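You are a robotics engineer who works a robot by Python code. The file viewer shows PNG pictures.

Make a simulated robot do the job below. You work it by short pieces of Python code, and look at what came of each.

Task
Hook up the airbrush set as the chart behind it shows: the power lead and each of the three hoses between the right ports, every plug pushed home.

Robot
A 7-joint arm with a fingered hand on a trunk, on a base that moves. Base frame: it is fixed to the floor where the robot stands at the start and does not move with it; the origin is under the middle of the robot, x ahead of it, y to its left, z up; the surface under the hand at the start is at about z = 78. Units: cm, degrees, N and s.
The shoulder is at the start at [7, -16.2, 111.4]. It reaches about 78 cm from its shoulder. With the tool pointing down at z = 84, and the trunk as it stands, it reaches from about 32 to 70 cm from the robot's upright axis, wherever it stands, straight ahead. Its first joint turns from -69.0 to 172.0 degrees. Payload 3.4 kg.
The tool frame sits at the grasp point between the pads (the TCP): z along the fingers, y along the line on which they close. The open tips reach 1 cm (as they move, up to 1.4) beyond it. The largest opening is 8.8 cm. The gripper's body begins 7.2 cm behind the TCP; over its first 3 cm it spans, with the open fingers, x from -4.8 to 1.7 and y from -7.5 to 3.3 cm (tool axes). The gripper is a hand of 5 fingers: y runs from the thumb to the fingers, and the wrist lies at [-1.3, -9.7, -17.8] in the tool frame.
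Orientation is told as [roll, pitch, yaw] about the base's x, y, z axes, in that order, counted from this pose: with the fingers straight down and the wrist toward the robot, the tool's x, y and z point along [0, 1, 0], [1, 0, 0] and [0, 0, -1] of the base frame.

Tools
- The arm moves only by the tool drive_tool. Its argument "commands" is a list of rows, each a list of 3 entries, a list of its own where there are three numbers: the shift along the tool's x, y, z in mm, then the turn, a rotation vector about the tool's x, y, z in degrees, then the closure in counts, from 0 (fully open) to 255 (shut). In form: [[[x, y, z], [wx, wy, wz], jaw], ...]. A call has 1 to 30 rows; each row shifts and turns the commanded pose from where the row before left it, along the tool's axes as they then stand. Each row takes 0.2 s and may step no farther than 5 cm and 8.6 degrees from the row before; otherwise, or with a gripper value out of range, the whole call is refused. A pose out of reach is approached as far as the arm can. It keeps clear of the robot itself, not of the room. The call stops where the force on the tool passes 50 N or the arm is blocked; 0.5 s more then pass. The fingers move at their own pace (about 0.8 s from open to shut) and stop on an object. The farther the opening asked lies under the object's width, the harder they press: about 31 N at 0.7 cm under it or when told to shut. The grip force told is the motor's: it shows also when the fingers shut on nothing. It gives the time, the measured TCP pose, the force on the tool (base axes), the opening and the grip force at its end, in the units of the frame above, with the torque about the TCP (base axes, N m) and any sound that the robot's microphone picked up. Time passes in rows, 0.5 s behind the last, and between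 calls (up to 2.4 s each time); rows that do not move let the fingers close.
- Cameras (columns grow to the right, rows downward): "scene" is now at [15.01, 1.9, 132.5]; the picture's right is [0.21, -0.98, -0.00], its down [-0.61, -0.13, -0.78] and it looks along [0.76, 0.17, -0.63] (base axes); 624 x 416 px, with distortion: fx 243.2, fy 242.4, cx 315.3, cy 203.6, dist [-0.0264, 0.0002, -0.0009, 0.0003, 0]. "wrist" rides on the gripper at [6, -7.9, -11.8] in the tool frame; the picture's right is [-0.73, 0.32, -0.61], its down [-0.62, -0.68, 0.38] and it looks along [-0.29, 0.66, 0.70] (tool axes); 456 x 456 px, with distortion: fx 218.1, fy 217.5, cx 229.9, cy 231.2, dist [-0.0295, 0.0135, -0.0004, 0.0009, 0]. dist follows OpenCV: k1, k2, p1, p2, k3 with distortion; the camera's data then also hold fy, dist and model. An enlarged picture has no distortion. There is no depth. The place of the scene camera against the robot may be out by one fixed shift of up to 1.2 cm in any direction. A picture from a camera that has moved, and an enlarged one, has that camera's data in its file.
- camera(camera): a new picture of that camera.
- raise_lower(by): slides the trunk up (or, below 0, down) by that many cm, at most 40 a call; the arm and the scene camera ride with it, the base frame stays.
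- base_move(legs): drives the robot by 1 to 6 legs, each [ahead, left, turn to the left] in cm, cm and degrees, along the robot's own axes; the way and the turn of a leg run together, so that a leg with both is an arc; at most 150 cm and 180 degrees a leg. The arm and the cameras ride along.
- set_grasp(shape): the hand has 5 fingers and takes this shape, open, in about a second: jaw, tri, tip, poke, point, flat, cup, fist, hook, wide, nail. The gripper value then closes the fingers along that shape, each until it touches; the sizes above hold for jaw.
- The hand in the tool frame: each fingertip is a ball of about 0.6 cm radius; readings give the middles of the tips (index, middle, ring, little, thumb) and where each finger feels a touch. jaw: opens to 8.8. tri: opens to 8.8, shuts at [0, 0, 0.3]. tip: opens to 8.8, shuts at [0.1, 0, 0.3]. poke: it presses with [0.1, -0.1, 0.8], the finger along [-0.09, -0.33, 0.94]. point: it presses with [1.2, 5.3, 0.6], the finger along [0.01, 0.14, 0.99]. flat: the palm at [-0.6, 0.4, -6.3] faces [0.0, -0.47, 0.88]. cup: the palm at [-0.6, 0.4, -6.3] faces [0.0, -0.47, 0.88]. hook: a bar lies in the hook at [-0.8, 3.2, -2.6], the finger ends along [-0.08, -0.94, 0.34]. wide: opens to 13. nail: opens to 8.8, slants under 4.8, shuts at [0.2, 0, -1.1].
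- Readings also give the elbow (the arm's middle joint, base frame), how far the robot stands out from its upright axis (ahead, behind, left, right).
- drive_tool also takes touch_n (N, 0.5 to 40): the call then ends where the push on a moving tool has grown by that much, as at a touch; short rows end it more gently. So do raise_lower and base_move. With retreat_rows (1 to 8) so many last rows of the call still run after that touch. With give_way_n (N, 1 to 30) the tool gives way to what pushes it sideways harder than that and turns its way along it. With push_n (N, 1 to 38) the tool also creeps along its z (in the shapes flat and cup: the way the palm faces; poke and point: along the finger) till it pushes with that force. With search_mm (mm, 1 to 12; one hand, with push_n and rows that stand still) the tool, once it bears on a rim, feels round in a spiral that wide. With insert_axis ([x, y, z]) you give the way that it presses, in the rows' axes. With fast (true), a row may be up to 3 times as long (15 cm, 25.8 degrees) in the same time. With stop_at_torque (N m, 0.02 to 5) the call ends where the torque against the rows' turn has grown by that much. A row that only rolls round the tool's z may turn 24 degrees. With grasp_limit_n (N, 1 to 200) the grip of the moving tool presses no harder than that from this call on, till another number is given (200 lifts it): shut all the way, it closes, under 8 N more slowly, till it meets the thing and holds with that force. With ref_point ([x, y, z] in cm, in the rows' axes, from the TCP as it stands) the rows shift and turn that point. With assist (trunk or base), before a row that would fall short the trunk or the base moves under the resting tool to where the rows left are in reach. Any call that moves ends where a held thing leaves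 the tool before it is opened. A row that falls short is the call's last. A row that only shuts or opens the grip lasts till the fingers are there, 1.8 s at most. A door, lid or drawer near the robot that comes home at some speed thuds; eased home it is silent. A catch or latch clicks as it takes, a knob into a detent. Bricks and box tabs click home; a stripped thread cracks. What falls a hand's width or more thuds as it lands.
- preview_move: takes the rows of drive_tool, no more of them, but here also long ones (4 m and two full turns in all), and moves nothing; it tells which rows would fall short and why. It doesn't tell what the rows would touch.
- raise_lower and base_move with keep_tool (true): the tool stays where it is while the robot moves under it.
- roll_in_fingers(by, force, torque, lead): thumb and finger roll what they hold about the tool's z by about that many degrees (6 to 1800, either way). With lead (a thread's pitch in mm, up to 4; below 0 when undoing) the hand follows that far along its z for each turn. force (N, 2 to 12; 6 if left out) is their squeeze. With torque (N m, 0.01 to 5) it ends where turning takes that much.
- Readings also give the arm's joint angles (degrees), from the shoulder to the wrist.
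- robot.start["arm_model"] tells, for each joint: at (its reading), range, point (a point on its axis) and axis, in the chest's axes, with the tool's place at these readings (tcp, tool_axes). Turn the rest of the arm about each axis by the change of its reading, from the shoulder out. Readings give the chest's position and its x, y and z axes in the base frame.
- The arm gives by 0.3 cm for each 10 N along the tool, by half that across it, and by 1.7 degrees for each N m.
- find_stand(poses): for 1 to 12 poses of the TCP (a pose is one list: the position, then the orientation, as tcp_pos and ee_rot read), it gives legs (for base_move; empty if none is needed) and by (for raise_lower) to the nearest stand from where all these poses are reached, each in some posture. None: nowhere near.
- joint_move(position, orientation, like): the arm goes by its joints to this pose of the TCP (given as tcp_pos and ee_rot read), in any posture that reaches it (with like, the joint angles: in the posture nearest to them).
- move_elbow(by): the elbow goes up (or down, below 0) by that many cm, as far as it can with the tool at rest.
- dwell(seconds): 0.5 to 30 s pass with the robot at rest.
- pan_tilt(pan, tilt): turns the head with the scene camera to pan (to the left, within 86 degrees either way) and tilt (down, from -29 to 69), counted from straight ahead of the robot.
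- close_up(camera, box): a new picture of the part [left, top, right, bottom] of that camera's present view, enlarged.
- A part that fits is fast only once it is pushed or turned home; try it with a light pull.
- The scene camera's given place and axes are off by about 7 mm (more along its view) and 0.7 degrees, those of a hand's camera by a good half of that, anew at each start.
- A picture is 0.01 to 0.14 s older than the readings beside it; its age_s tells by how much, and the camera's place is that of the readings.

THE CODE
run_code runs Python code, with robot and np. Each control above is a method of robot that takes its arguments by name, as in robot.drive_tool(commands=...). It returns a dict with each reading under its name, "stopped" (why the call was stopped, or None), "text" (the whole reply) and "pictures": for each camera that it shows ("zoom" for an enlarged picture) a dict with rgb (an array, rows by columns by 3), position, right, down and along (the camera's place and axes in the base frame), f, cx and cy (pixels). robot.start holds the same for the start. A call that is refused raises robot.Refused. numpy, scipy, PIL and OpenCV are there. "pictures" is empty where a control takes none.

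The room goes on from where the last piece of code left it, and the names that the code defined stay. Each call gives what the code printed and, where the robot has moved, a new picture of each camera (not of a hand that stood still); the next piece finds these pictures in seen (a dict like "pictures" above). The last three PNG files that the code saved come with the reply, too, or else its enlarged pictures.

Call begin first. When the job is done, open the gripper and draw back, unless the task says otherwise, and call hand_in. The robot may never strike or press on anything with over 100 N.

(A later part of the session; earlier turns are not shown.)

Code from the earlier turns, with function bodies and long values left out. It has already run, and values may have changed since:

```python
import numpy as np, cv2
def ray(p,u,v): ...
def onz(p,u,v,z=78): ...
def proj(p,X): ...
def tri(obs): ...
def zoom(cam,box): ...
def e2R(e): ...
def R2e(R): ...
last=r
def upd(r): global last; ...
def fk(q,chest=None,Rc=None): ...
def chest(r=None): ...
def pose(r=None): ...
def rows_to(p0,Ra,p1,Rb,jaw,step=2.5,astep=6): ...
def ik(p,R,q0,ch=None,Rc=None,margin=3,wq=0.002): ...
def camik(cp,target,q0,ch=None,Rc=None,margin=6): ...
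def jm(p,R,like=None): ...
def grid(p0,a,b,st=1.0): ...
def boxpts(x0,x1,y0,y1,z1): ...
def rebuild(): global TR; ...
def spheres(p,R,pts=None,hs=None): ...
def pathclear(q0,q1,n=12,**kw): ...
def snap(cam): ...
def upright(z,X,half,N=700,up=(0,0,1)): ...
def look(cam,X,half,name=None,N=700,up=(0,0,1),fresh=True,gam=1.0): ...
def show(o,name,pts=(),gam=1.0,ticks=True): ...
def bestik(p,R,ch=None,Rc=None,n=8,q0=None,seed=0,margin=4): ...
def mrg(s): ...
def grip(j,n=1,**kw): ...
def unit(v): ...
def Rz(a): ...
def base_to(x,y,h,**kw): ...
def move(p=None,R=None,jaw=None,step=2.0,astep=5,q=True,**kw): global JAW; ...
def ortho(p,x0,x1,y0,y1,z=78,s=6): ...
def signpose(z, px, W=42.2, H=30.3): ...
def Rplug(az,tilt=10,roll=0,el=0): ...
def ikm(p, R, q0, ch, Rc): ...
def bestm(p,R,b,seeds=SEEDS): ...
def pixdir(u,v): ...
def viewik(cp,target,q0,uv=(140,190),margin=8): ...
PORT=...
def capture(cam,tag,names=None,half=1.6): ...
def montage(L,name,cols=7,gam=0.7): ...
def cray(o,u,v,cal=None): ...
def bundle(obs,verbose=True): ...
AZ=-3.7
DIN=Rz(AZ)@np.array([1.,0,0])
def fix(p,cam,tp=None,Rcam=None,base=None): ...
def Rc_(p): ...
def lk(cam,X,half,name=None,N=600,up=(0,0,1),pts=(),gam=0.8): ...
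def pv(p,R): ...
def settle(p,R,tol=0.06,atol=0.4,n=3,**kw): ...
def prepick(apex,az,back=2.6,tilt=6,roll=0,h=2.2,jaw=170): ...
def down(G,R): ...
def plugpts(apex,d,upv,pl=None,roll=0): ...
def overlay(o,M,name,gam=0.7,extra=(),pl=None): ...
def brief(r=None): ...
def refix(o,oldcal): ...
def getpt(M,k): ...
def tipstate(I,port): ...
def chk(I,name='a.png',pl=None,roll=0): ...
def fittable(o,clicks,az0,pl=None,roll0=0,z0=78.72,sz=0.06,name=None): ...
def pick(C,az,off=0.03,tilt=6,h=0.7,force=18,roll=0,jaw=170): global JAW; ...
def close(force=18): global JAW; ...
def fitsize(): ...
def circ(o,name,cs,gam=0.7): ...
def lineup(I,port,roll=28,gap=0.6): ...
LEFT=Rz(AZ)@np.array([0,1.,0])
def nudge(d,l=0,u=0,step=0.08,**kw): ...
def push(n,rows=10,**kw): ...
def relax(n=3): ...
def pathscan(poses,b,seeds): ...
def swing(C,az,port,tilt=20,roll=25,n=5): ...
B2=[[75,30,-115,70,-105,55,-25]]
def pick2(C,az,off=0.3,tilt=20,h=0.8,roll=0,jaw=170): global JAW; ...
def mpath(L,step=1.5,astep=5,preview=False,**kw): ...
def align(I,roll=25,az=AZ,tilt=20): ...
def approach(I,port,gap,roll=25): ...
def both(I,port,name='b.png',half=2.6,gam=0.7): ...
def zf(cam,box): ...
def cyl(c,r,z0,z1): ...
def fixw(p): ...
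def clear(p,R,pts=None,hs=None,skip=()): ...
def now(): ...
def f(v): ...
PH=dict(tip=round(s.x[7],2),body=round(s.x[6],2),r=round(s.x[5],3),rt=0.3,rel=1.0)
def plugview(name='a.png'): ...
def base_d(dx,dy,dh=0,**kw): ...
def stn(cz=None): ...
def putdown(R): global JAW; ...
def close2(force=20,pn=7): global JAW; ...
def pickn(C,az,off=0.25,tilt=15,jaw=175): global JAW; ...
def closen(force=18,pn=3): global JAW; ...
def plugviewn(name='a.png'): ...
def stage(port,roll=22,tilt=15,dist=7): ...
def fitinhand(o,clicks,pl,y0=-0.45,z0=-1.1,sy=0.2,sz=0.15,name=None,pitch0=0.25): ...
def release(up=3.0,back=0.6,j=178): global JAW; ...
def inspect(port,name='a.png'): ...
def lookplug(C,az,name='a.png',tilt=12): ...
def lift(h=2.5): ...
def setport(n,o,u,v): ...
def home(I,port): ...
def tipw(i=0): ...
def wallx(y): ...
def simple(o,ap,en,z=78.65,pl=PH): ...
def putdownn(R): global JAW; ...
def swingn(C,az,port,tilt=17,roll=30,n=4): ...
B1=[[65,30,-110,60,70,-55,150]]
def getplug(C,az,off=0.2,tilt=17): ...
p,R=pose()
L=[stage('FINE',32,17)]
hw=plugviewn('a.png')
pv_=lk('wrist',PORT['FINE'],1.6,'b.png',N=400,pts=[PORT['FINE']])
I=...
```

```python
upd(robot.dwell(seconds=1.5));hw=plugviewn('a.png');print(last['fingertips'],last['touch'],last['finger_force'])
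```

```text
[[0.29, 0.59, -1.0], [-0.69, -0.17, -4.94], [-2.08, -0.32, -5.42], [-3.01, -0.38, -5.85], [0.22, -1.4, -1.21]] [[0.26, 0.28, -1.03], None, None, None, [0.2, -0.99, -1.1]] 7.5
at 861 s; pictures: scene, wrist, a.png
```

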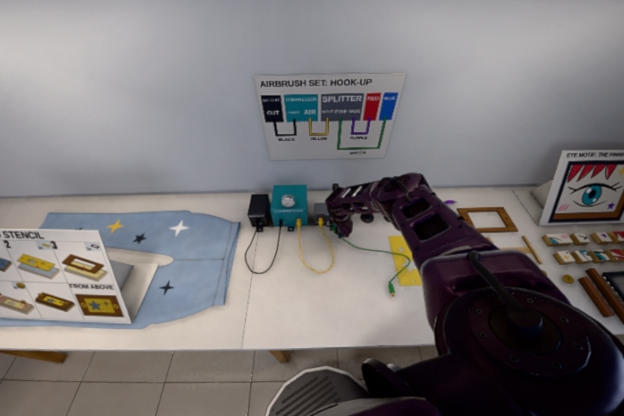

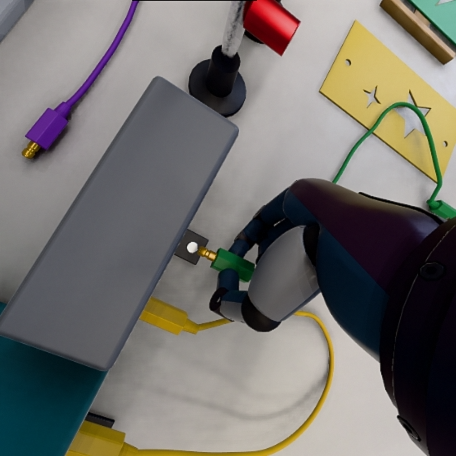

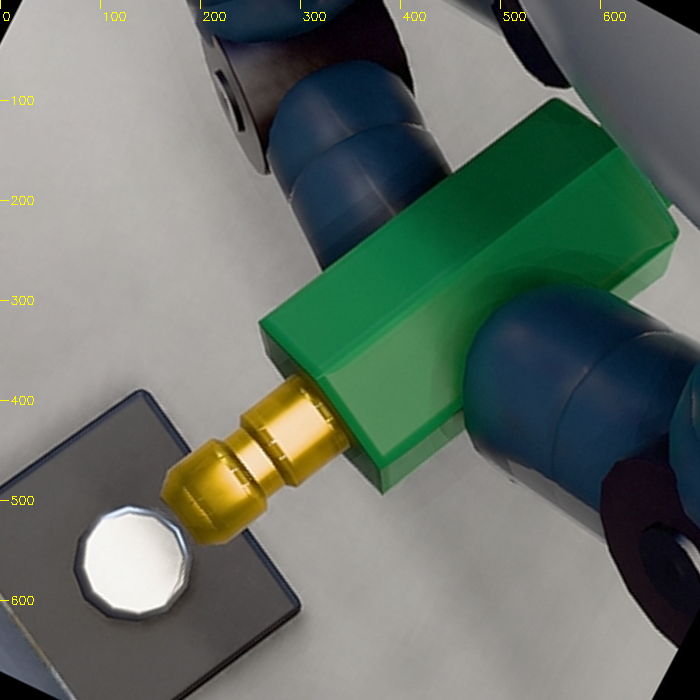

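```python
def brass():
    p=snap('wrist');im=p['rgb'][225:275,180:225].astype(float)
    m=(im[...,0]>im[...,2]+45)&(im[...,0]>im[...,1]*1.1)
    ys,xs=np.nonzero(m);return np.array([xs.mean()+180,ys.mean()+225,m.sum()])
for i in range(8):
    r=upd(robot.dwell(seconds=0.6));print(brass(),r['finger_force'],r['grip_width'],r['fingertips'][0],r['fingertips'][4])
```

```text
[206.56 253.41 158.  ] 7.9 0.46 [0.29, 0.59, -1.0] [0.02, -1.45, -1.2]
[206.55 253.37 157.  ] 8.7 0.46 [0.29, 0.59, -1.0] [0.02, -1.45, -1.2]
[206.55 253.37 157.  ] 7.9 0.46 [0.29, 0.59, -1.0] [0.02, -1.45, -1.2]
[206.45 253.42 161.  ] 7.8 0.46 [0.29, 0.59, -1.0] [0.02, -1.45, -1.2]
[206.44 253.43 163.  ] 7.8 0.46 [0.29, 0.59, -1.0] [0.02, -1.45, -1.2]
[206.58 253.41 160.  ] 8.4 0.46 [0.29, 0.59, -1.0] [0.02, -1.45, -1.2]
[206.3  253.99 162.  ] 8.2 0.51 [0.33, 0.53, -1.03] [0.13, -1.54, -1.1]
[206.29 253.55 161.  ] 8.0 0.51 [0.33, 0.53, -1.03] [0.24, -1.42, -1.0]
at 865 s; pictures: scene, wrist
```

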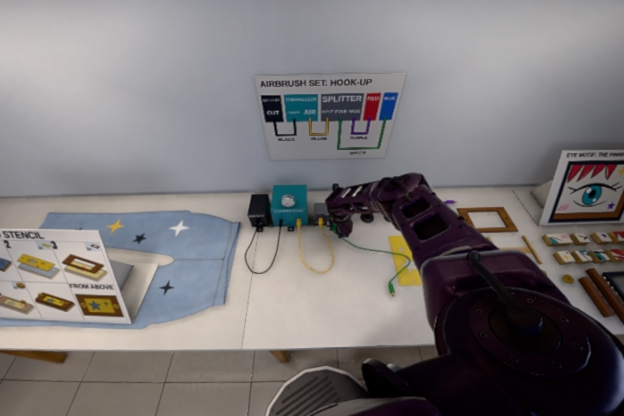

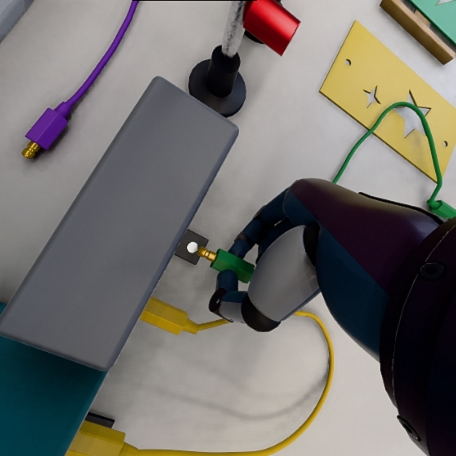

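```python
I=fitinhand(hw,dict(f2=(259,324),f1=(318,375),f0=(380,461),f5=(383,494),b2=(557,97),b1=(620,145),b0=(679,236),apex=(180,519)),PH,y0=-0.6,z0=-0.97,name='a.png')
approach(I,'FINE',0.7,roll=32)
bo=both(I,'FINE');print(brass())
```

```text
F [ 1.4  -0.46 -0.52] grip from front 1.19 yaw,pitch [-5.09 15.6 ] roll 13.9 c [-0.36 -0.84] res 1.7
tip depth,left,up [-0.64 -0.2  -0.03] F [ 0.16  0.34 -0.19] w 0.4 touch [[0.31, 0.25, -0.94], [0.33, -1.15, -1.02]]
[206.53 250.88 154.  ]
at 867 s; pictures: scene, wrist, a.png, b.png
```

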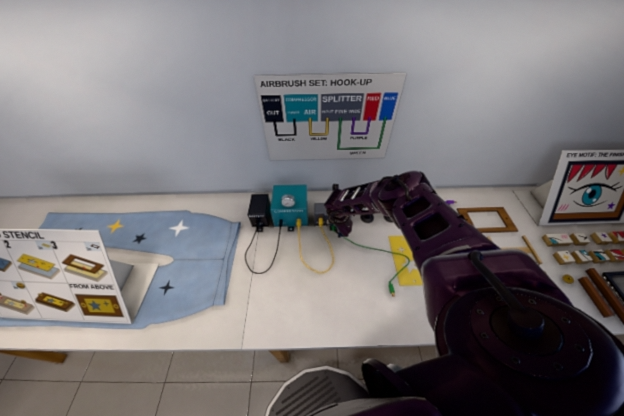

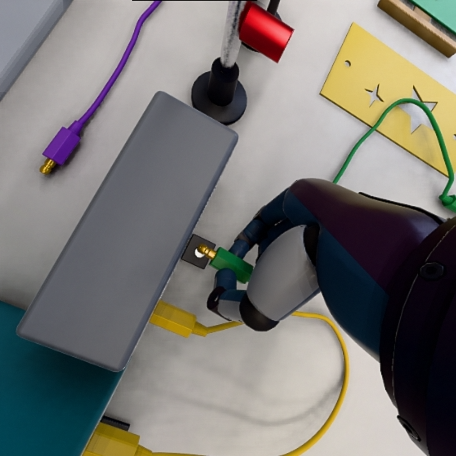

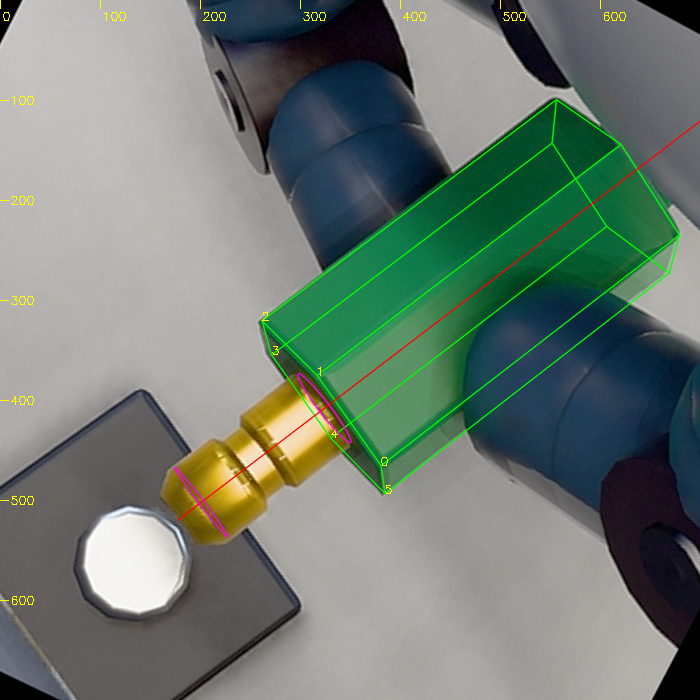

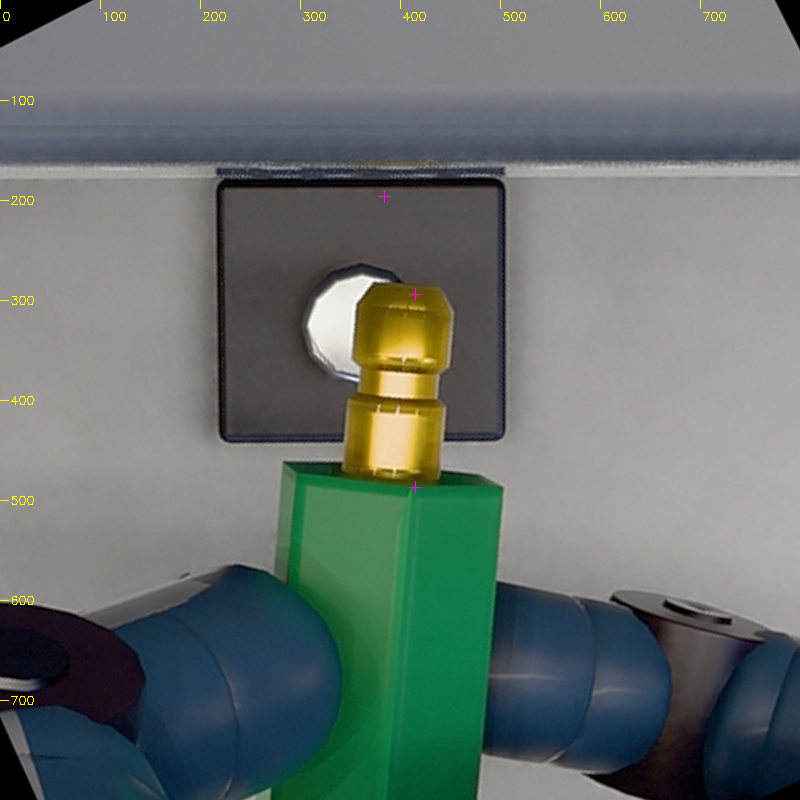

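```python
scr=onz(bo,361,323,78.5);A=onz(bo,406,285,82.6);Fc=onz(bo,391,478,82.6)
print('screw',Rz(-AZ)@(scr-PORT['FINE']),'apex',Rz(-AZ)@(A-PORT['FINE']),'yaw',np.degrees(np.arctan2(*(Rz(-AZ)@(A-Fc))[1::-1])))
lat=(A-scr)@LEFT;print(lat)
p,R=pose();Ro=Rz(4.5);pn=A+Ro@(p-A)-LEFT*lat
move(pn,Ro@R,step=0.1,astep=1,q=False);upd(robot.dwell(seconds=0.5))
bo=both(I,'FINE');print(brass(),last['touch'])
```

```text
screw [-1.05  0.11 -4.12] apex [-0.57 -0.14 -0.02] yaw -4.433636558904697
-0.25253824086840754
[206.54 250.85 149.  ] [[0.25, 0.36, -1.02], None, None, None, [0.24, -1.1, -1.04]]
at 869 s; pictures: scene, wrist, b.png
```

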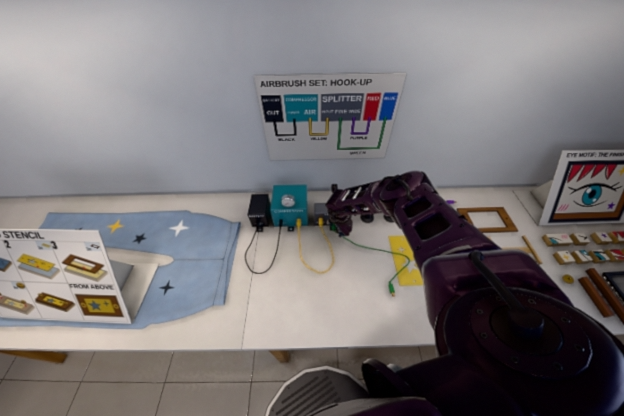

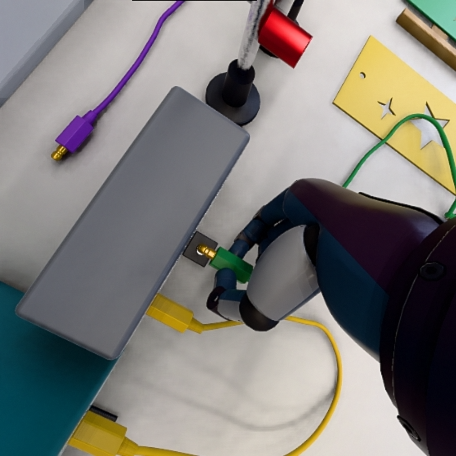

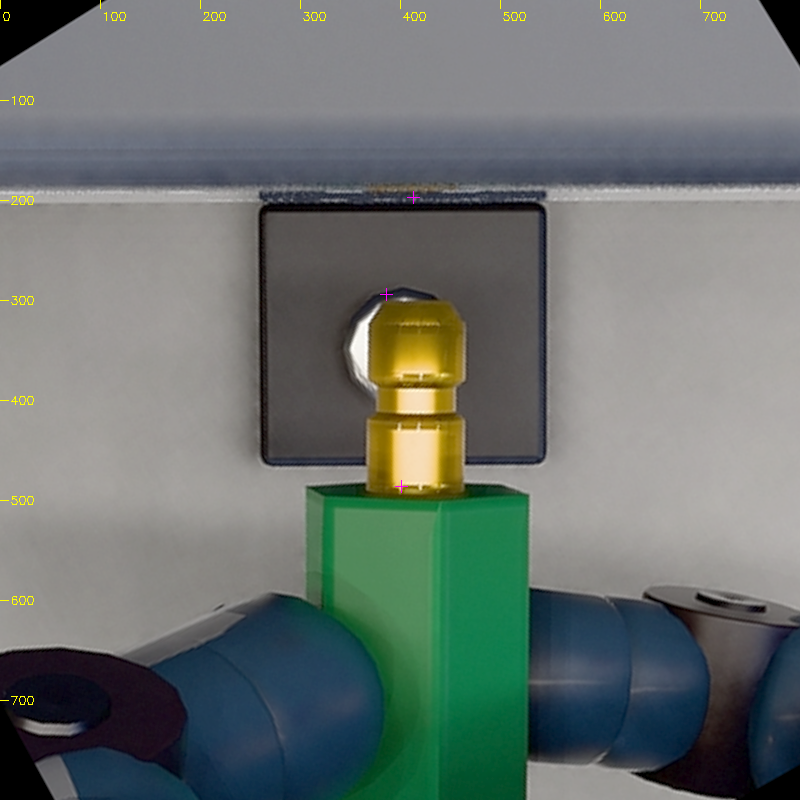

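```python
hw=plugviewn('a.png')
```

```text
at 869 s; pictures: a.png
```

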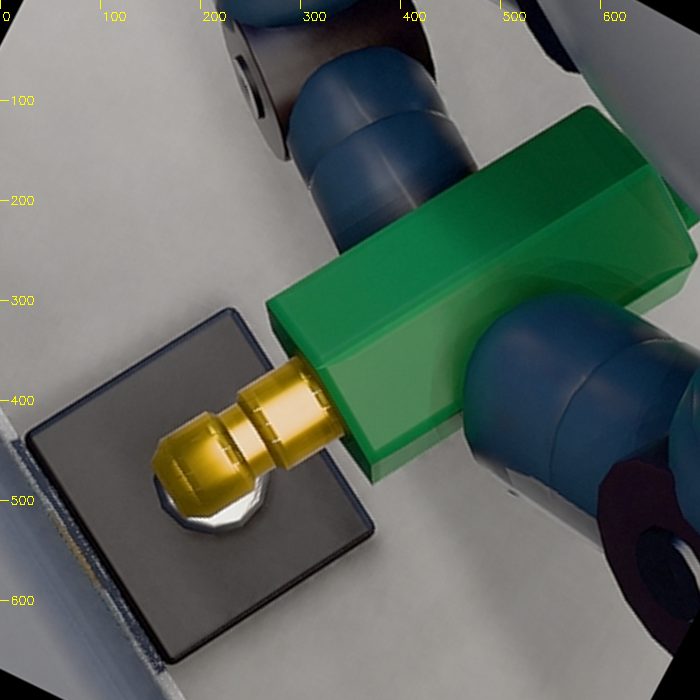

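```python
I=fitinhand(hw,dict(f2=(267,301),f1=(316,366),f0=(370,460),f5=(373,484),b2=(587,105),b1=(650,164),b0=(697,256),apex=(167,490)),PH,y0=-0.6,z0=-0.97)
e=tipstate(I,'FINE');p,R=pose();print('dir',Rz(-AZ)@R@I['d'])
nudge(0.3,0.04,-0.7*e[2],step=0.15);tipstate(I,'FINE')
nudge(1.1,step=0.07,touch_n=3);tipstate(I,'FINE')
bo=both(I,'FINE')
```

```text
F [ 1.39 -0.43 -0.64] grip from front 1.18 yaw,pitch [ 0.65 14.7 ] roll 9.2 c [-0.44 -0.93] res 1.1
tip depth,left,up [-0.66 -0.03  0.01] F [ 0.19 -0.06 -0.39] w 0.39 touch [[0.25, 0.36, -1.02], [0.24, -1.1, -1.04]]
dir [ 1.   -0.01 -0.04]
tip depth,left,up [-0.36 -0.19 -0.04] F [-0.14 -0.01 -0.59] w 0.44 touch [[0.32, 0.29, -1.05], [0.22, -1.05, -1.06]]
stopped in row 10: the force on the tool changed by as much as was ask
tip depth,left,up [ 0.08 -0.07  0.03] F [-0.92 -0.17 -0.4 ] w 0.47 touch [[0.61, 0.25, -0.98], [0.25, -0.97, -1.03]]
at 874 s; pictures: scene, wrist, b.png
```

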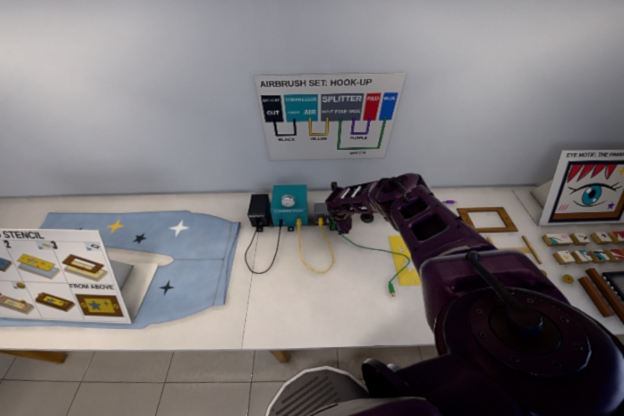

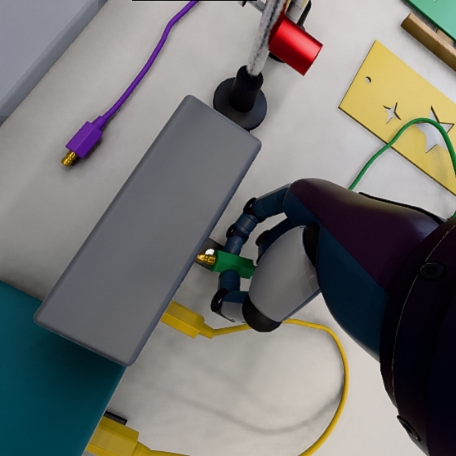

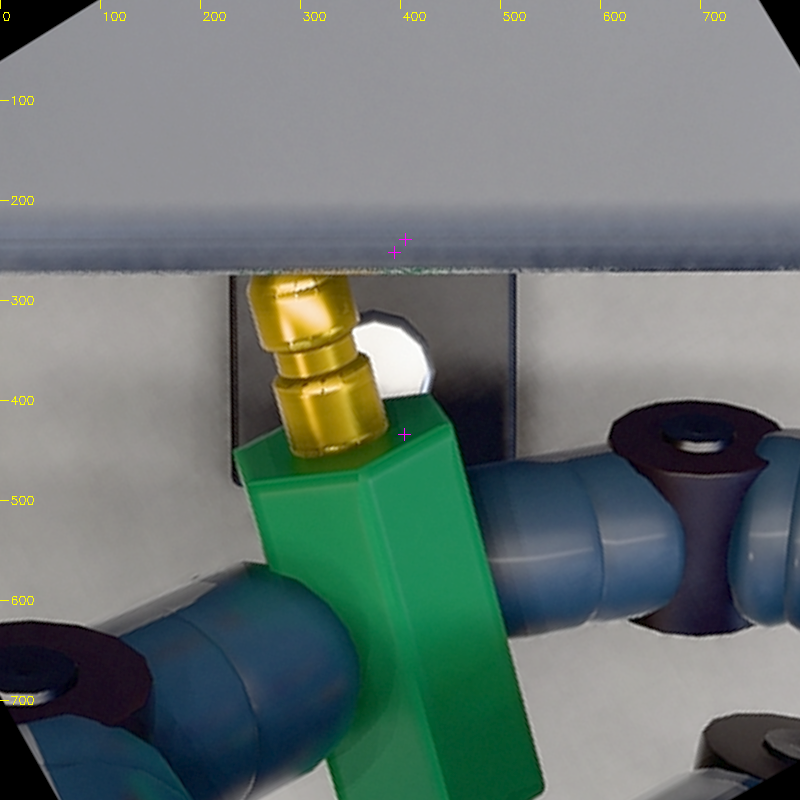

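```python
p,R=pose();move(p-DIN*4,R,step=0.7,q=False)
Rd=Rplug(-12,10,0)
L=[([70,-13.5,80],Rd)];mpath(L,preview=True);mpath(L,step=1,astep=4,touch_n=4)
putdownn(Rd)
tw=lookplug([70,-13.5],-5)
```

```text
every row is in reach

t 878.8 tcp [69.89, -13.52, 79.86] rot [10.2, 0.0, -102.1] F [0.1, -0.4, 0.1] w 0.47 ff 8.0 stop None
   q [57.4, 28.5, -121.0, 46.4, -107.2, 68.7, -9.9] elb [54.44, -12.74, 117.86] base [15.21, -0.48, 25.9] chz 134.24
    touch : [[0.74, 0.25, -1.06], None, None, None, [0.36, -1.07, -1.08]]
   err [0.05 0.07 0.62] 0.4 stopped in row 22: the force on the tool changed by as much as was asked; the commanded pose now lies on the row's line, as far along as the tool got
down at [ 69.94 -13.45  77.62] True
at 890 s; pictures: scene, wrist, a.png
```

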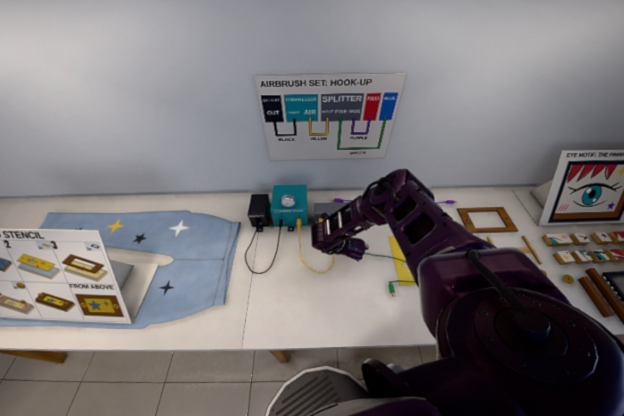

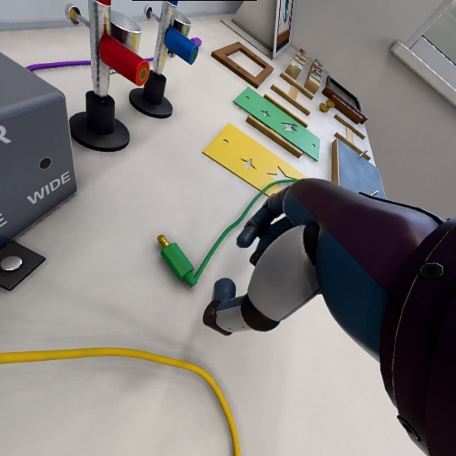

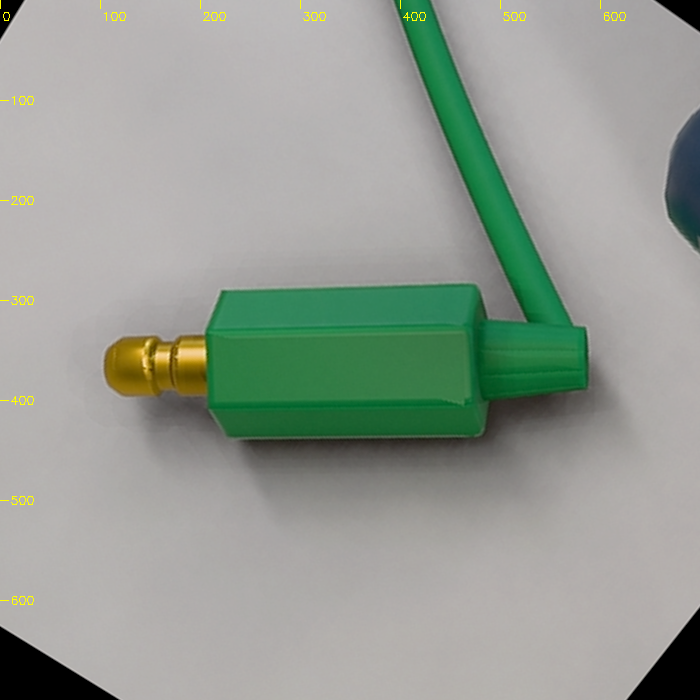

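```python
import inspect as _insp
r=now()
print(r['text'] if isinstance(r,dict) and 'text' in r else r)
names=[k for k,v in globals().items() if callable(v) and getattr(v,'__module__',None) in (None,'__main__',globals().get('__name__')) and not k.startswith('_')]
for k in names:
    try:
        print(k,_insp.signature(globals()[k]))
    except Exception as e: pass
```

```text
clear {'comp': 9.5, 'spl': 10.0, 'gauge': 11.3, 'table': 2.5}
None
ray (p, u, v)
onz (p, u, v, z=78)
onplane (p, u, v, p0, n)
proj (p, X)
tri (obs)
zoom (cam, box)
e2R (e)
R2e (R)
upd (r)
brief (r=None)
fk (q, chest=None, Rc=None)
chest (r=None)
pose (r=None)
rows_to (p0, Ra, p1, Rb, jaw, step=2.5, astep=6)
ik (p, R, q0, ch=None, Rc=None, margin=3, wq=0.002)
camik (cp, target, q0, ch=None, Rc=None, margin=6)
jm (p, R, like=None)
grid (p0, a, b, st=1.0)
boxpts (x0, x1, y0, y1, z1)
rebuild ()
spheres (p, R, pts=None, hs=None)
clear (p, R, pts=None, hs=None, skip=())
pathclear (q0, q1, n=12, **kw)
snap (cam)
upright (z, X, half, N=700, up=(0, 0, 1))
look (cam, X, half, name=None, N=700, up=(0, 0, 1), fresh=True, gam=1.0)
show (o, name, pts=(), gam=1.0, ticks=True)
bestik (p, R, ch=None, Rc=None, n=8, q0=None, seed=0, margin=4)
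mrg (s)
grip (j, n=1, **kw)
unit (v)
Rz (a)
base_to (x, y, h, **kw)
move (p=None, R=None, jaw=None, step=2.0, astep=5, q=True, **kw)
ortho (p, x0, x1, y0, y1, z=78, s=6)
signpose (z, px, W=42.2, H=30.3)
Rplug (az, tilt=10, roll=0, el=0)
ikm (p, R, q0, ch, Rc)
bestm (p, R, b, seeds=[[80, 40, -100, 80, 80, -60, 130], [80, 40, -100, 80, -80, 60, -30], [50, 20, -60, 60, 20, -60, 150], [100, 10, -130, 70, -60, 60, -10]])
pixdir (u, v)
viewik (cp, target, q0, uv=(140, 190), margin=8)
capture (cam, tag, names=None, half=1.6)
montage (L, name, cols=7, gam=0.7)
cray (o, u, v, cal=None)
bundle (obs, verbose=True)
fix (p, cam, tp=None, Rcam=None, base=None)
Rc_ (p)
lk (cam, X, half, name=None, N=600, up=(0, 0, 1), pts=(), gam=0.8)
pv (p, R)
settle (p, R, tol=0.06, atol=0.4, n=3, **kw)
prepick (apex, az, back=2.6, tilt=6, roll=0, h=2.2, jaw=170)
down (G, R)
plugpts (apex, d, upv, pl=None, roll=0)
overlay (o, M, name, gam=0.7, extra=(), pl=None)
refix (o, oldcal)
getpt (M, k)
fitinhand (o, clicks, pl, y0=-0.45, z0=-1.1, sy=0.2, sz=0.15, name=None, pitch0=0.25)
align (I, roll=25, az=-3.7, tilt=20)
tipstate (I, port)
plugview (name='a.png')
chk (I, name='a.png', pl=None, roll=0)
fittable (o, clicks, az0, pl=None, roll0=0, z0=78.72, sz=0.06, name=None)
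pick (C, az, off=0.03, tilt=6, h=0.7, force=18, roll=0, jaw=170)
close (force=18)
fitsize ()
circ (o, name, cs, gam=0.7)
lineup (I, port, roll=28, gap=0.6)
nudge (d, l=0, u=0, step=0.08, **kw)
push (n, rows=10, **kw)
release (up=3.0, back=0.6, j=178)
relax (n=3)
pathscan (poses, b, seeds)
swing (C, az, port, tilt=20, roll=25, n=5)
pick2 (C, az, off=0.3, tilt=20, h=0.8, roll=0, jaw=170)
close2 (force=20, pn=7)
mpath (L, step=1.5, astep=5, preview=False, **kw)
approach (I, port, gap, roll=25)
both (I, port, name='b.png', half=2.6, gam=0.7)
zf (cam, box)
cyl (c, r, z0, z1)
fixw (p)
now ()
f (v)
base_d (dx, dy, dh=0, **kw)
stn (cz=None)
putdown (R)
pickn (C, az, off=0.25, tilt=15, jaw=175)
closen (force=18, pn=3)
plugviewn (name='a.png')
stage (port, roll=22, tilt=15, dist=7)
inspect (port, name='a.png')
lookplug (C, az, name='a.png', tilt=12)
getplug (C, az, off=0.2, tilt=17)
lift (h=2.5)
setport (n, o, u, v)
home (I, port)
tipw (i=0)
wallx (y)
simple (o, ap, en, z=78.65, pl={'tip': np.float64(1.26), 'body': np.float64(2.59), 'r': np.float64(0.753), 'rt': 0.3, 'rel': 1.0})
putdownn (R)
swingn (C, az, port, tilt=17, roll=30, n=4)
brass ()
at 890 s; pictures: none, as the robot has not moved
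```

```python
s=robot.camera(camera='scene'); w=robot.camera(camera='wrist')
from PIL import Image
Image.fromarray(s['pictures']['scene']['rgb']).resize((1248,832)).save('s.png')
Image.fromarray(w['pictures']['wrist']['rgb']).resize((912,912)).save('w.png')
print(w['text'])
```

```text
taken
at 890 s; pictures: s.png, w.png
```

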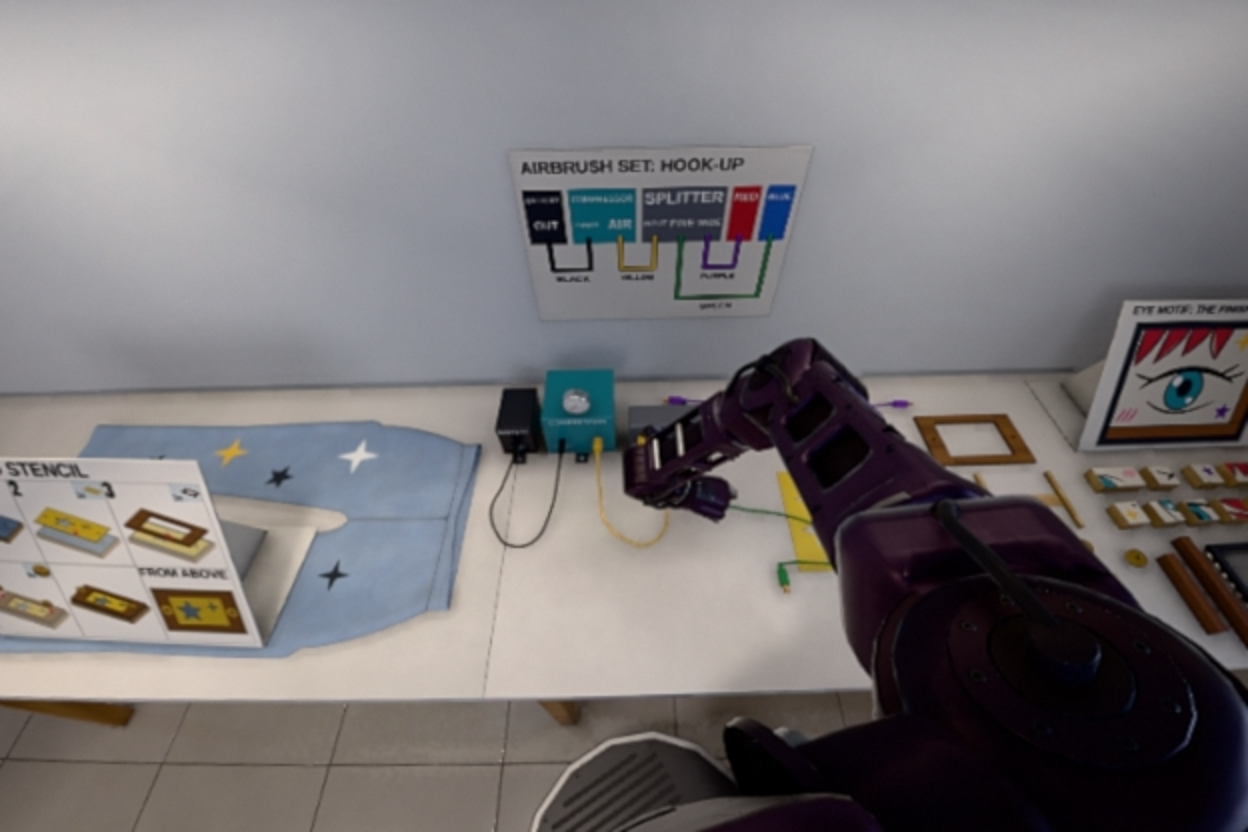

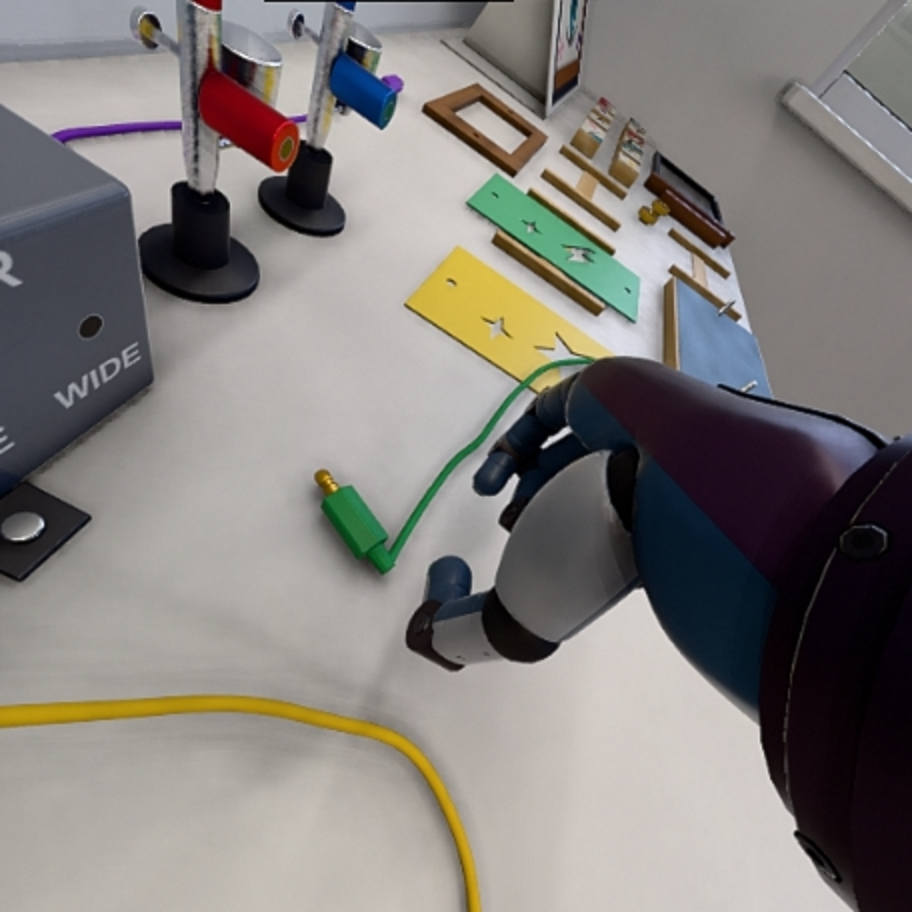

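```python
clicks={'f2':(221,291),'f1':(207,331),'f0':(209,403),'f5':(228,437),'b2':(476,285),'b1':(470,324),'b0':(469,403),'b5':(482,434),'apex':(104,367)}
C,az=fittable(tw,clicks,-30,pl=PH,roll0=30,z0=78.65,name='a.png')
print(C,az, last['fingertips'], last['grip_width'])
o=lk('wrist',C,5,'b.png',N=800)
```

```text
centre [ 70.06 -13.39  78.62] az,el,roll [-30.27   0.59  31.39] res 1.4
[ 70.06 -13.39  78.62] -30.27420658624954 [[0.17, 2.11, -1.08], [-0.64, -0.29, -4.02], [-2.06, -0.6, -4.7], [-3.1, -0.69, -5.15], [0.11, -2.2, -1.24]] 3.07
at 890 s; pictures: a.png, b.png
```

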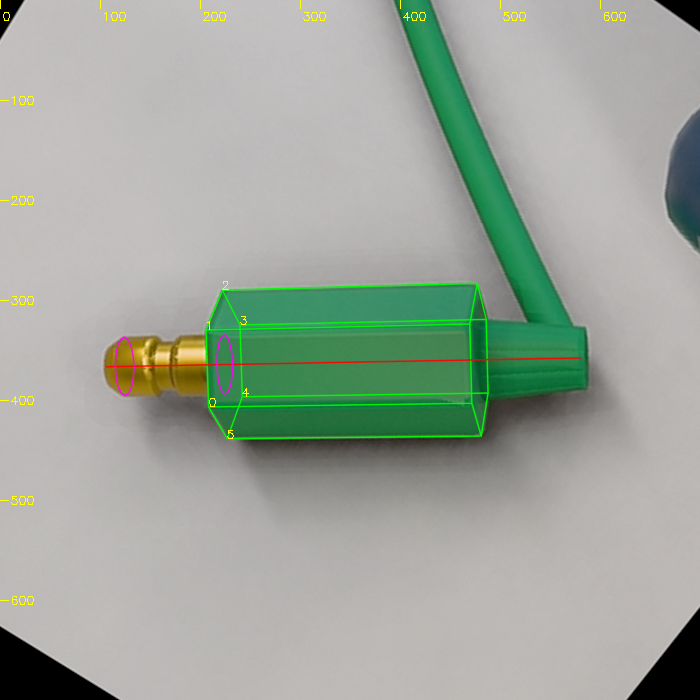

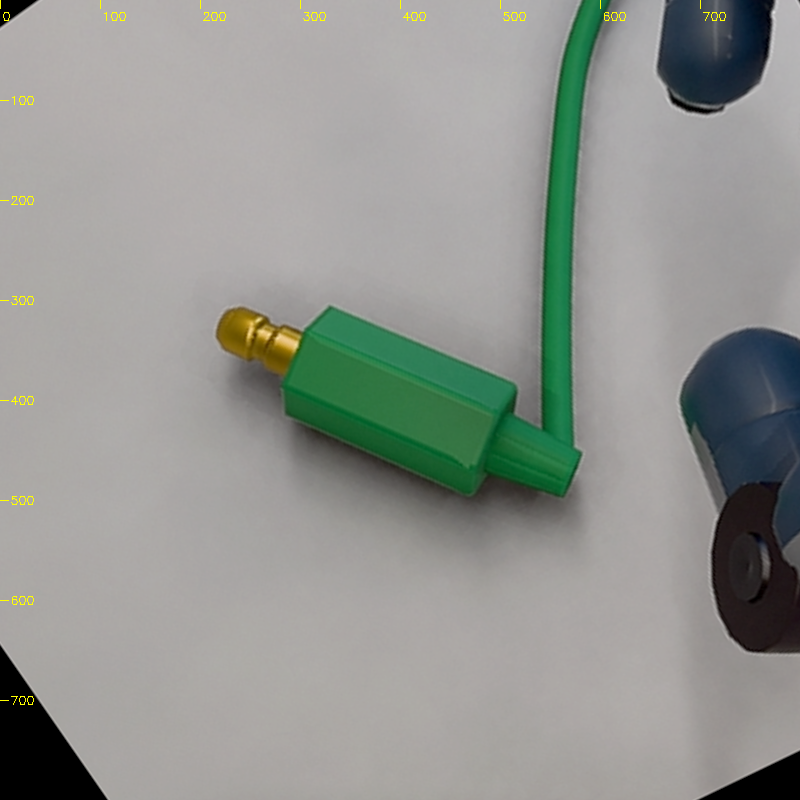

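```python
G,R=pickn(C,az,off=0.22,tilt=16,jaw=183)
print(last['fingertips'],last['grip_width'])
o=plugviewn('a.png')
```

```text
err [-0.4  -0.12  1.32] 0.5 None
down [ 69.5  -13.67  78.46] err (along,left,up) [-0.33 -0.32  0.92] [0.08, 0.17, 0.12] None
[[0.12, 1.83, -0.99], [-0.7, -0.35, -3.93], [-2.15, -0.59, -4.61], [-3.1, -0.69, -5.15], [0.18, -1.87, -1.17]] 2.47
at 897 s; pictures: scene, wrist, a.png
```

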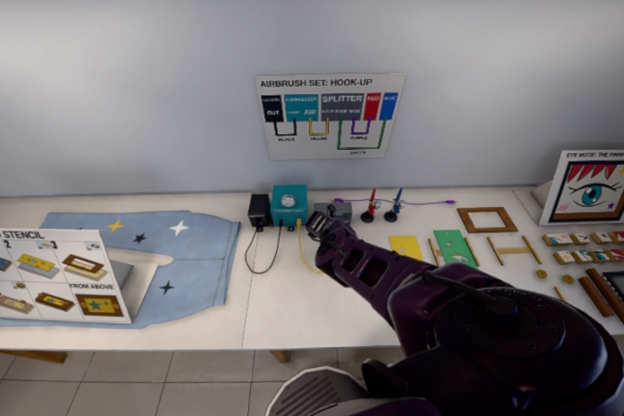

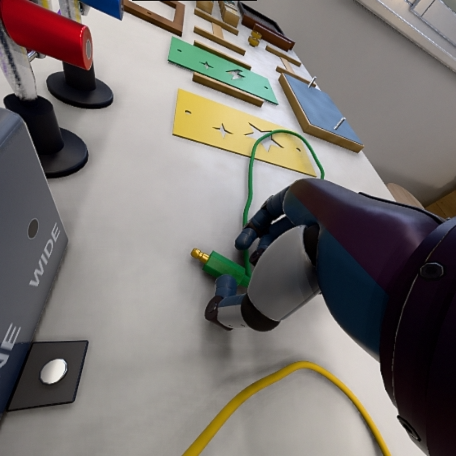

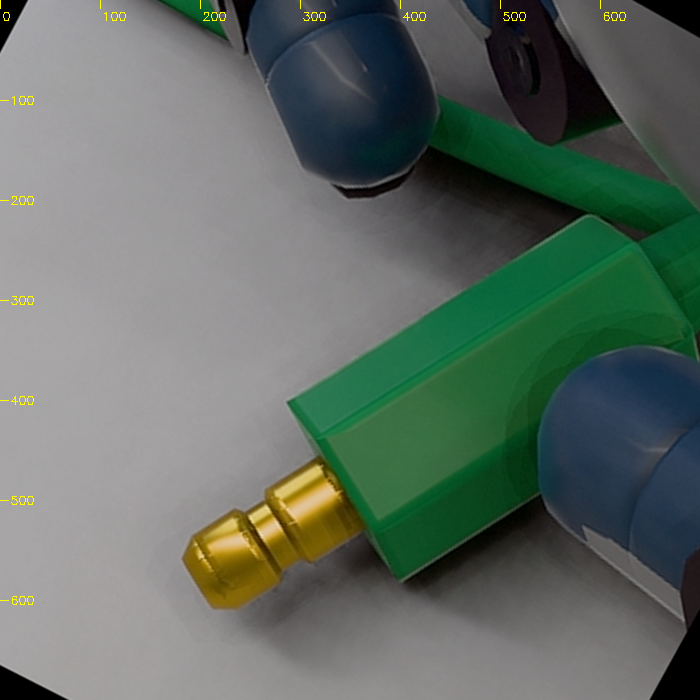

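```python
print(last['text']); pv(G+[0,0,-0.5],R)
print(mrg)
```

```text
clock: 897.2
tcp_pos: [69.5, -13.67, 78.46]
ee_rot: [16.3, 0.3, -120.2]
contact_force: [0.1, -0.6, 1.3]
mean force: [0.08, 0.17, 0.12]
wrist_torque: [0.01, -0.01, 0.0]
grip_width: 2.47
finger_force: 0.0
shape: nail
fingertips: [[0.12, 1.83, -0.99], [-0.7, -0.35, -3.93], [-2.15, -0.59, -4.61], [-3.1, -0.69, -5.15], [0.18, -1.87, -1.17]]
joint angles: [47.0, 10.9, -119.4, 3.8, -91.6, 69.7, -17.6]
elbow: [49.28, -5.25, 112.35]
trunk travel left (down, up): [-83.0, 11.0]
robot x, y, heading: [15.21, -0.48, 25.9]
stands out: [53.9, 26.1, 26.1, 39.0]
chest position: [15.15, -0.24, 134.4]
chest axes: [[0.8996, 0.4367, -0.0008], [-0.4366, 0.8996, 0.0014], [0.0013, -0.0009, 1.0]]
head pan, tilt: [-30.0, 50.0]
would fall short: row 1 (row 1: the arm is stretched; short by 1.4 cm and 0.0 degrees; the last pose is in reach with the trunk moved by -10.0 cm; with assist the robot looks for a place from which the rows are in reach)
fingertips at the last pose, as now bent (base frame): [[69.0, -15.0, 77.9], [68.7, -12.4, 80.5], [67.6, -11.4, 80.7], [66.6, -10.7, 81.0], [70.9, -11.8, 78.1]]
<function mrg at 0x7fe0d31d6c00>
at 897 s; pictures: scene, wrist
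```

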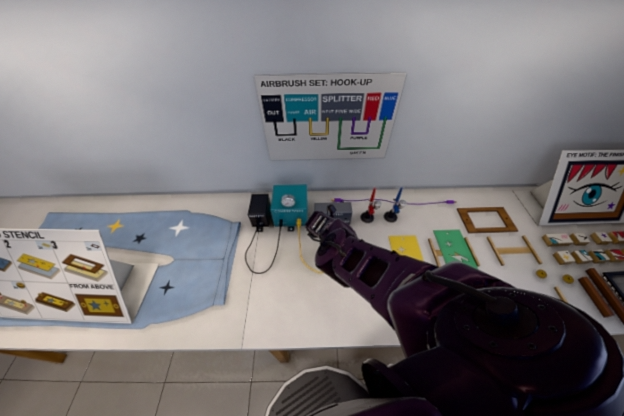

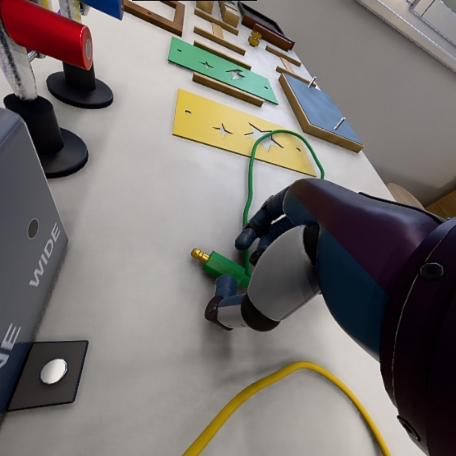

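```python
p,R=pose();move(p+[0,0,3.2],R,step=0.8,q=False)
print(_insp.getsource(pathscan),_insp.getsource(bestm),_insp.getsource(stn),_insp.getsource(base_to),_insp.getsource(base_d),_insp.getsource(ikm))
print(B1,B2,stn())
L=swingn(C,az,'FINE',tilt=16,roll=32)
for b in [(15.2,-0.5,25.9,134.2),(15.2,-0.5,25.9,130),(18.5,-2,25.9,134.2),(18.5,-2,25.9,130),(18.5,-4,25.9,127),(18.5,-6,25.9,130)]:
    print(b); print(pathscan(L,b,B2))
```

```text
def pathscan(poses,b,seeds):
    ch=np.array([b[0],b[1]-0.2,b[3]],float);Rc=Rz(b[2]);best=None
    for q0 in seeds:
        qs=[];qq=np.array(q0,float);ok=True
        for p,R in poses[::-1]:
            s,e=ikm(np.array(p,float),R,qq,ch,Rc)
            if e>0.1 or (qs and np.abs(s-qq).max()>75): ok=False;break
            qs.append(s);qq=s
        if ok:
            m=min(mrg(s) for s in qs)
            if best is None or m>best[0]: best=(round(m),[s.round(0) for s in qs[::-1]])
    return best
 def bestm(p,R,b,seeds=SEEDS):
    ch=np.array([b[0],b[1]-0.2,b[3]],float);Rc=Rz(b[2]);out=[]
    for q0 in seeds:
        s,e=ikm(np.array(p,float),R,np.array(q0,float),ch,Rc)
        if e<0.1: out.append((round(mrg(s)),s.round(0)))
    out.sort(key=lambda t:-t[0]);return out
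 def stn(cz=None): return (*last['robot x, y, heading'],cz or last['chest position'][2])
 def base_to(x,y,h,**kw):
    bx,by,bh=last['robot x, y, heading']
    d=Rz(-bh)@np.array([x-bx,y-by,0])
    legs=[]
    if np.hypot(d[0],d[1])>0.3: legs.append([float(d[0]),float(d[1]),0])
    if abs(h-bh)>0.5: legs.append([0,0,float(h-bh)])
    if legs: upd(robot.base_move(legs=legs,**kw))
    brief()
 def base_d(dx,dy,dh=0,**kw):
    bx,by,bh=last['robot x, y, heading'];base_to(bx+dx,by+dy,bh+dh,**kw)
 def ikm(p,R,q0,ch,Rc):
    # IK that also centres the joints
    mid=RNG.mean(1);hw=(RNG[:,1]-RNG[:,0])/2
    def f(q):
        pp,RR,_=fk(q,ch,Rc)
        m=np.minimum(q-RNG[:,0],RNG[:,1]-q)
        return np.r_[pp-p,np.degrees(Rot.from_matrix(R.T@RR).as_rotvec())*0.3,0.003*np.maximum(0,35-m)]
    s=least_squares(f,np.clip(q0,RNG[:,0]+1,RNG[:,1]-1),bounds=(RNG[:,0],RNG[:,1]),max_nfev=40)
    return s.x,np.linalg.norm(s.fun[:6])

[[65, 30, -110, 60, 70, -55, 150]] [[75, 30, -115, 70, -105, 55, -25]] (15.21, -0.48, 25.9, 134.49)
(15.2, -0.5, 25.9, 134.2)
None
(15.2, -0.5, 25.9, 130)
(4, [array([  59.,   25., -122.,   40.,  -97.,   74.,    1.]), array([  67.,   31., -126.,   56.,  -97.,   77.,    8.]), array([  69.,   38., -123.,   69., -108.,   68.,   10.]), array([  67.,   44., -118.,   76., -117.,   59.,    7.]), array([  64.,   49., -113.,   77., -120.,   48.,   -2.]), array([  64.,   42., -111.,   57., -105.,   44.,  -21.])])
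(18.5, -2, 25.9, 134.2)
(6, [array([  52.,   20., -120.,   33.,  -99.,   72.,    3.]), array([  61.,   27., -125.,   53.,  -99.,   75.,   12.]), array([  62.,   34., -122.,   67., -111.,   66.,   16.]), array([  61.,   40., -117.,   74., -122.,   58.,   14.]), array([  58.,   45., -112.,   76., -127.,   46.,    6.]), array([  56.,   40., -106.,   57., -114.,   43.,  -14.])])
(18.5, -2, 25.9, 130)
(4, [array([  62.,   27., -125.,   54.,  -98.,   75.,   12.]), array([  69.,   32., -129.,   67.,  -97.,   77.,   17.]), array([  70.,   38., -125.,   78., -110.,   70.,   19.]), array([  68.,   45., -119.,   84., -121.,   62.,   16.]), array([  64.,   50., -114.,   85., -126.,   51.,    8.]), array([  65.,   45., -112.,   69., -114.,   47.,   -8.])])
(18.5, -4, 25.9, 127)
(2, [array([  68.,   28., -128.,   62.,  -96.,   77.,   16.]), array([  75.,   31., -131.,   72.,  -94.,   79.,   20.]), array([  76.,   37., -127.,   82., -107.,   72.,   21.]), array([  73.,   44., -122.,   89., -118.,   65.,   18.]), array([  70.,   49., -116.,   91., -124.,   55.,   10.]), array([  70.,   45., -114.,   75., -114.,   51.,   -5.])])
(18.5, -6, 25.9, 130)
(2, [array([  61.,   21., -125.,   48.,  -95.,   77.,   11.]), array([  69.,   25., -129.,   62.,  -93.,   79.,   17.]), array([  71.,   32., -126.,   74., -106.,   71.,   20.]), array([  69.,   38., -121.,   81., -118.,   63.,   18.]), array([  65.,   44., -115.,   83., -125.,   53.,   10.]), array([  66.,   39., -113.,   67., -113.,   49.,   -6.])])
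at 899 s; pictures: scene, wrist
```

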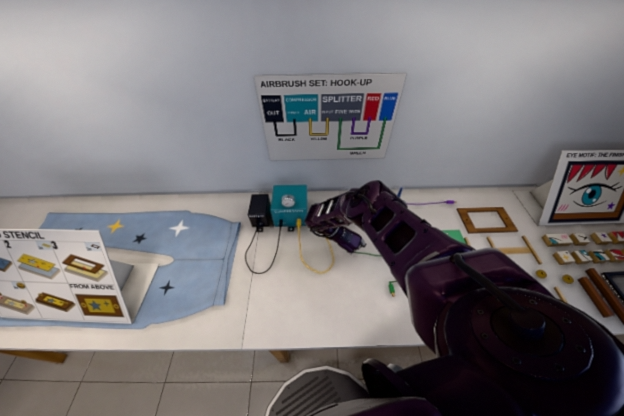

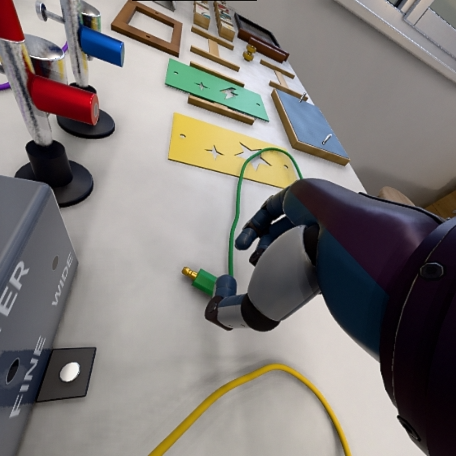

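```python
print(pathscan(L,(18.5,0.5,25.9,132),B2))
base_to(18.5,0.5,25.9,keep_tool=True)
upd(robot.raise_lower(by=132-last['chest position'][2],keep_tool=True));brief()
tw=lookplug(C,az,'a.png')
M=plugpts(C+Rz(az)@np.array([1.,0,0])*(PH['body']/2+PH['tip']),Rz(az)@np.array([1.,0,0]),np.array([0,0,1.]),PH,30)
overlay(tw,M,'b.png',pl=PH);brief()
```

```text
(6, [array([  57.,   28., -123.,   49., -101.,   72.,    9.]), array([  65.,   34., -126.,   63., -100.,   75.,   14.]), array([  65.,   40., -123.,   74., -113.,   68.,   17.]), array([  63.,   46., -117.,   81., -123.,   59.,   14.]), array([  60.,   51., -112.,   82., -127.,   47.,    5.]), array([  61.,   45., -112.,   65., -113.,   43.,  -12.])])
t 900.3 tcp [69.62, -13.67, 81.56] rot [16.1, 0.3, -120.2] F [-0.6, 0.5, -0.1] w 2.47 ff 0.1 stop None
   q [61.8, 32.0, -126.6, 58.8, -100.6, 72.2, 13.8] elb [58.92, -13.58, 120.14] base [18.28, 0.63, 25.7] chz 134.31
t 901.2 tcp [69.6, -13.66, 81.51] rot [16.2, 0.4, -120.2] F [-0.5, 0.9, 1.2] w 2.47 ff 0.1 stop None
   q [65.6, 35.1, -127.0, 65.9, -101.5, 74.5, 16.4] elb [59.44, -14.6, 119.68] base [18.27, 0.62, 25.7] chz 132.21
t 903.3 tcp [67.13, -11.67, 81.66] rot [12.0, -0.1, -120.2] F [-0.11, 0.04, 0.41] w 2.47 ff 0.0 stop None
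   q [65.7, 34.8, -125.7, 69.1, -99.2, 75.9, 16.0] elb [59.8, -14.38, 119.6] base [18.28, 0.63, 25.7] chz 132.26
at 903 s; pictures: scene, wrist, a.png, b.png
```

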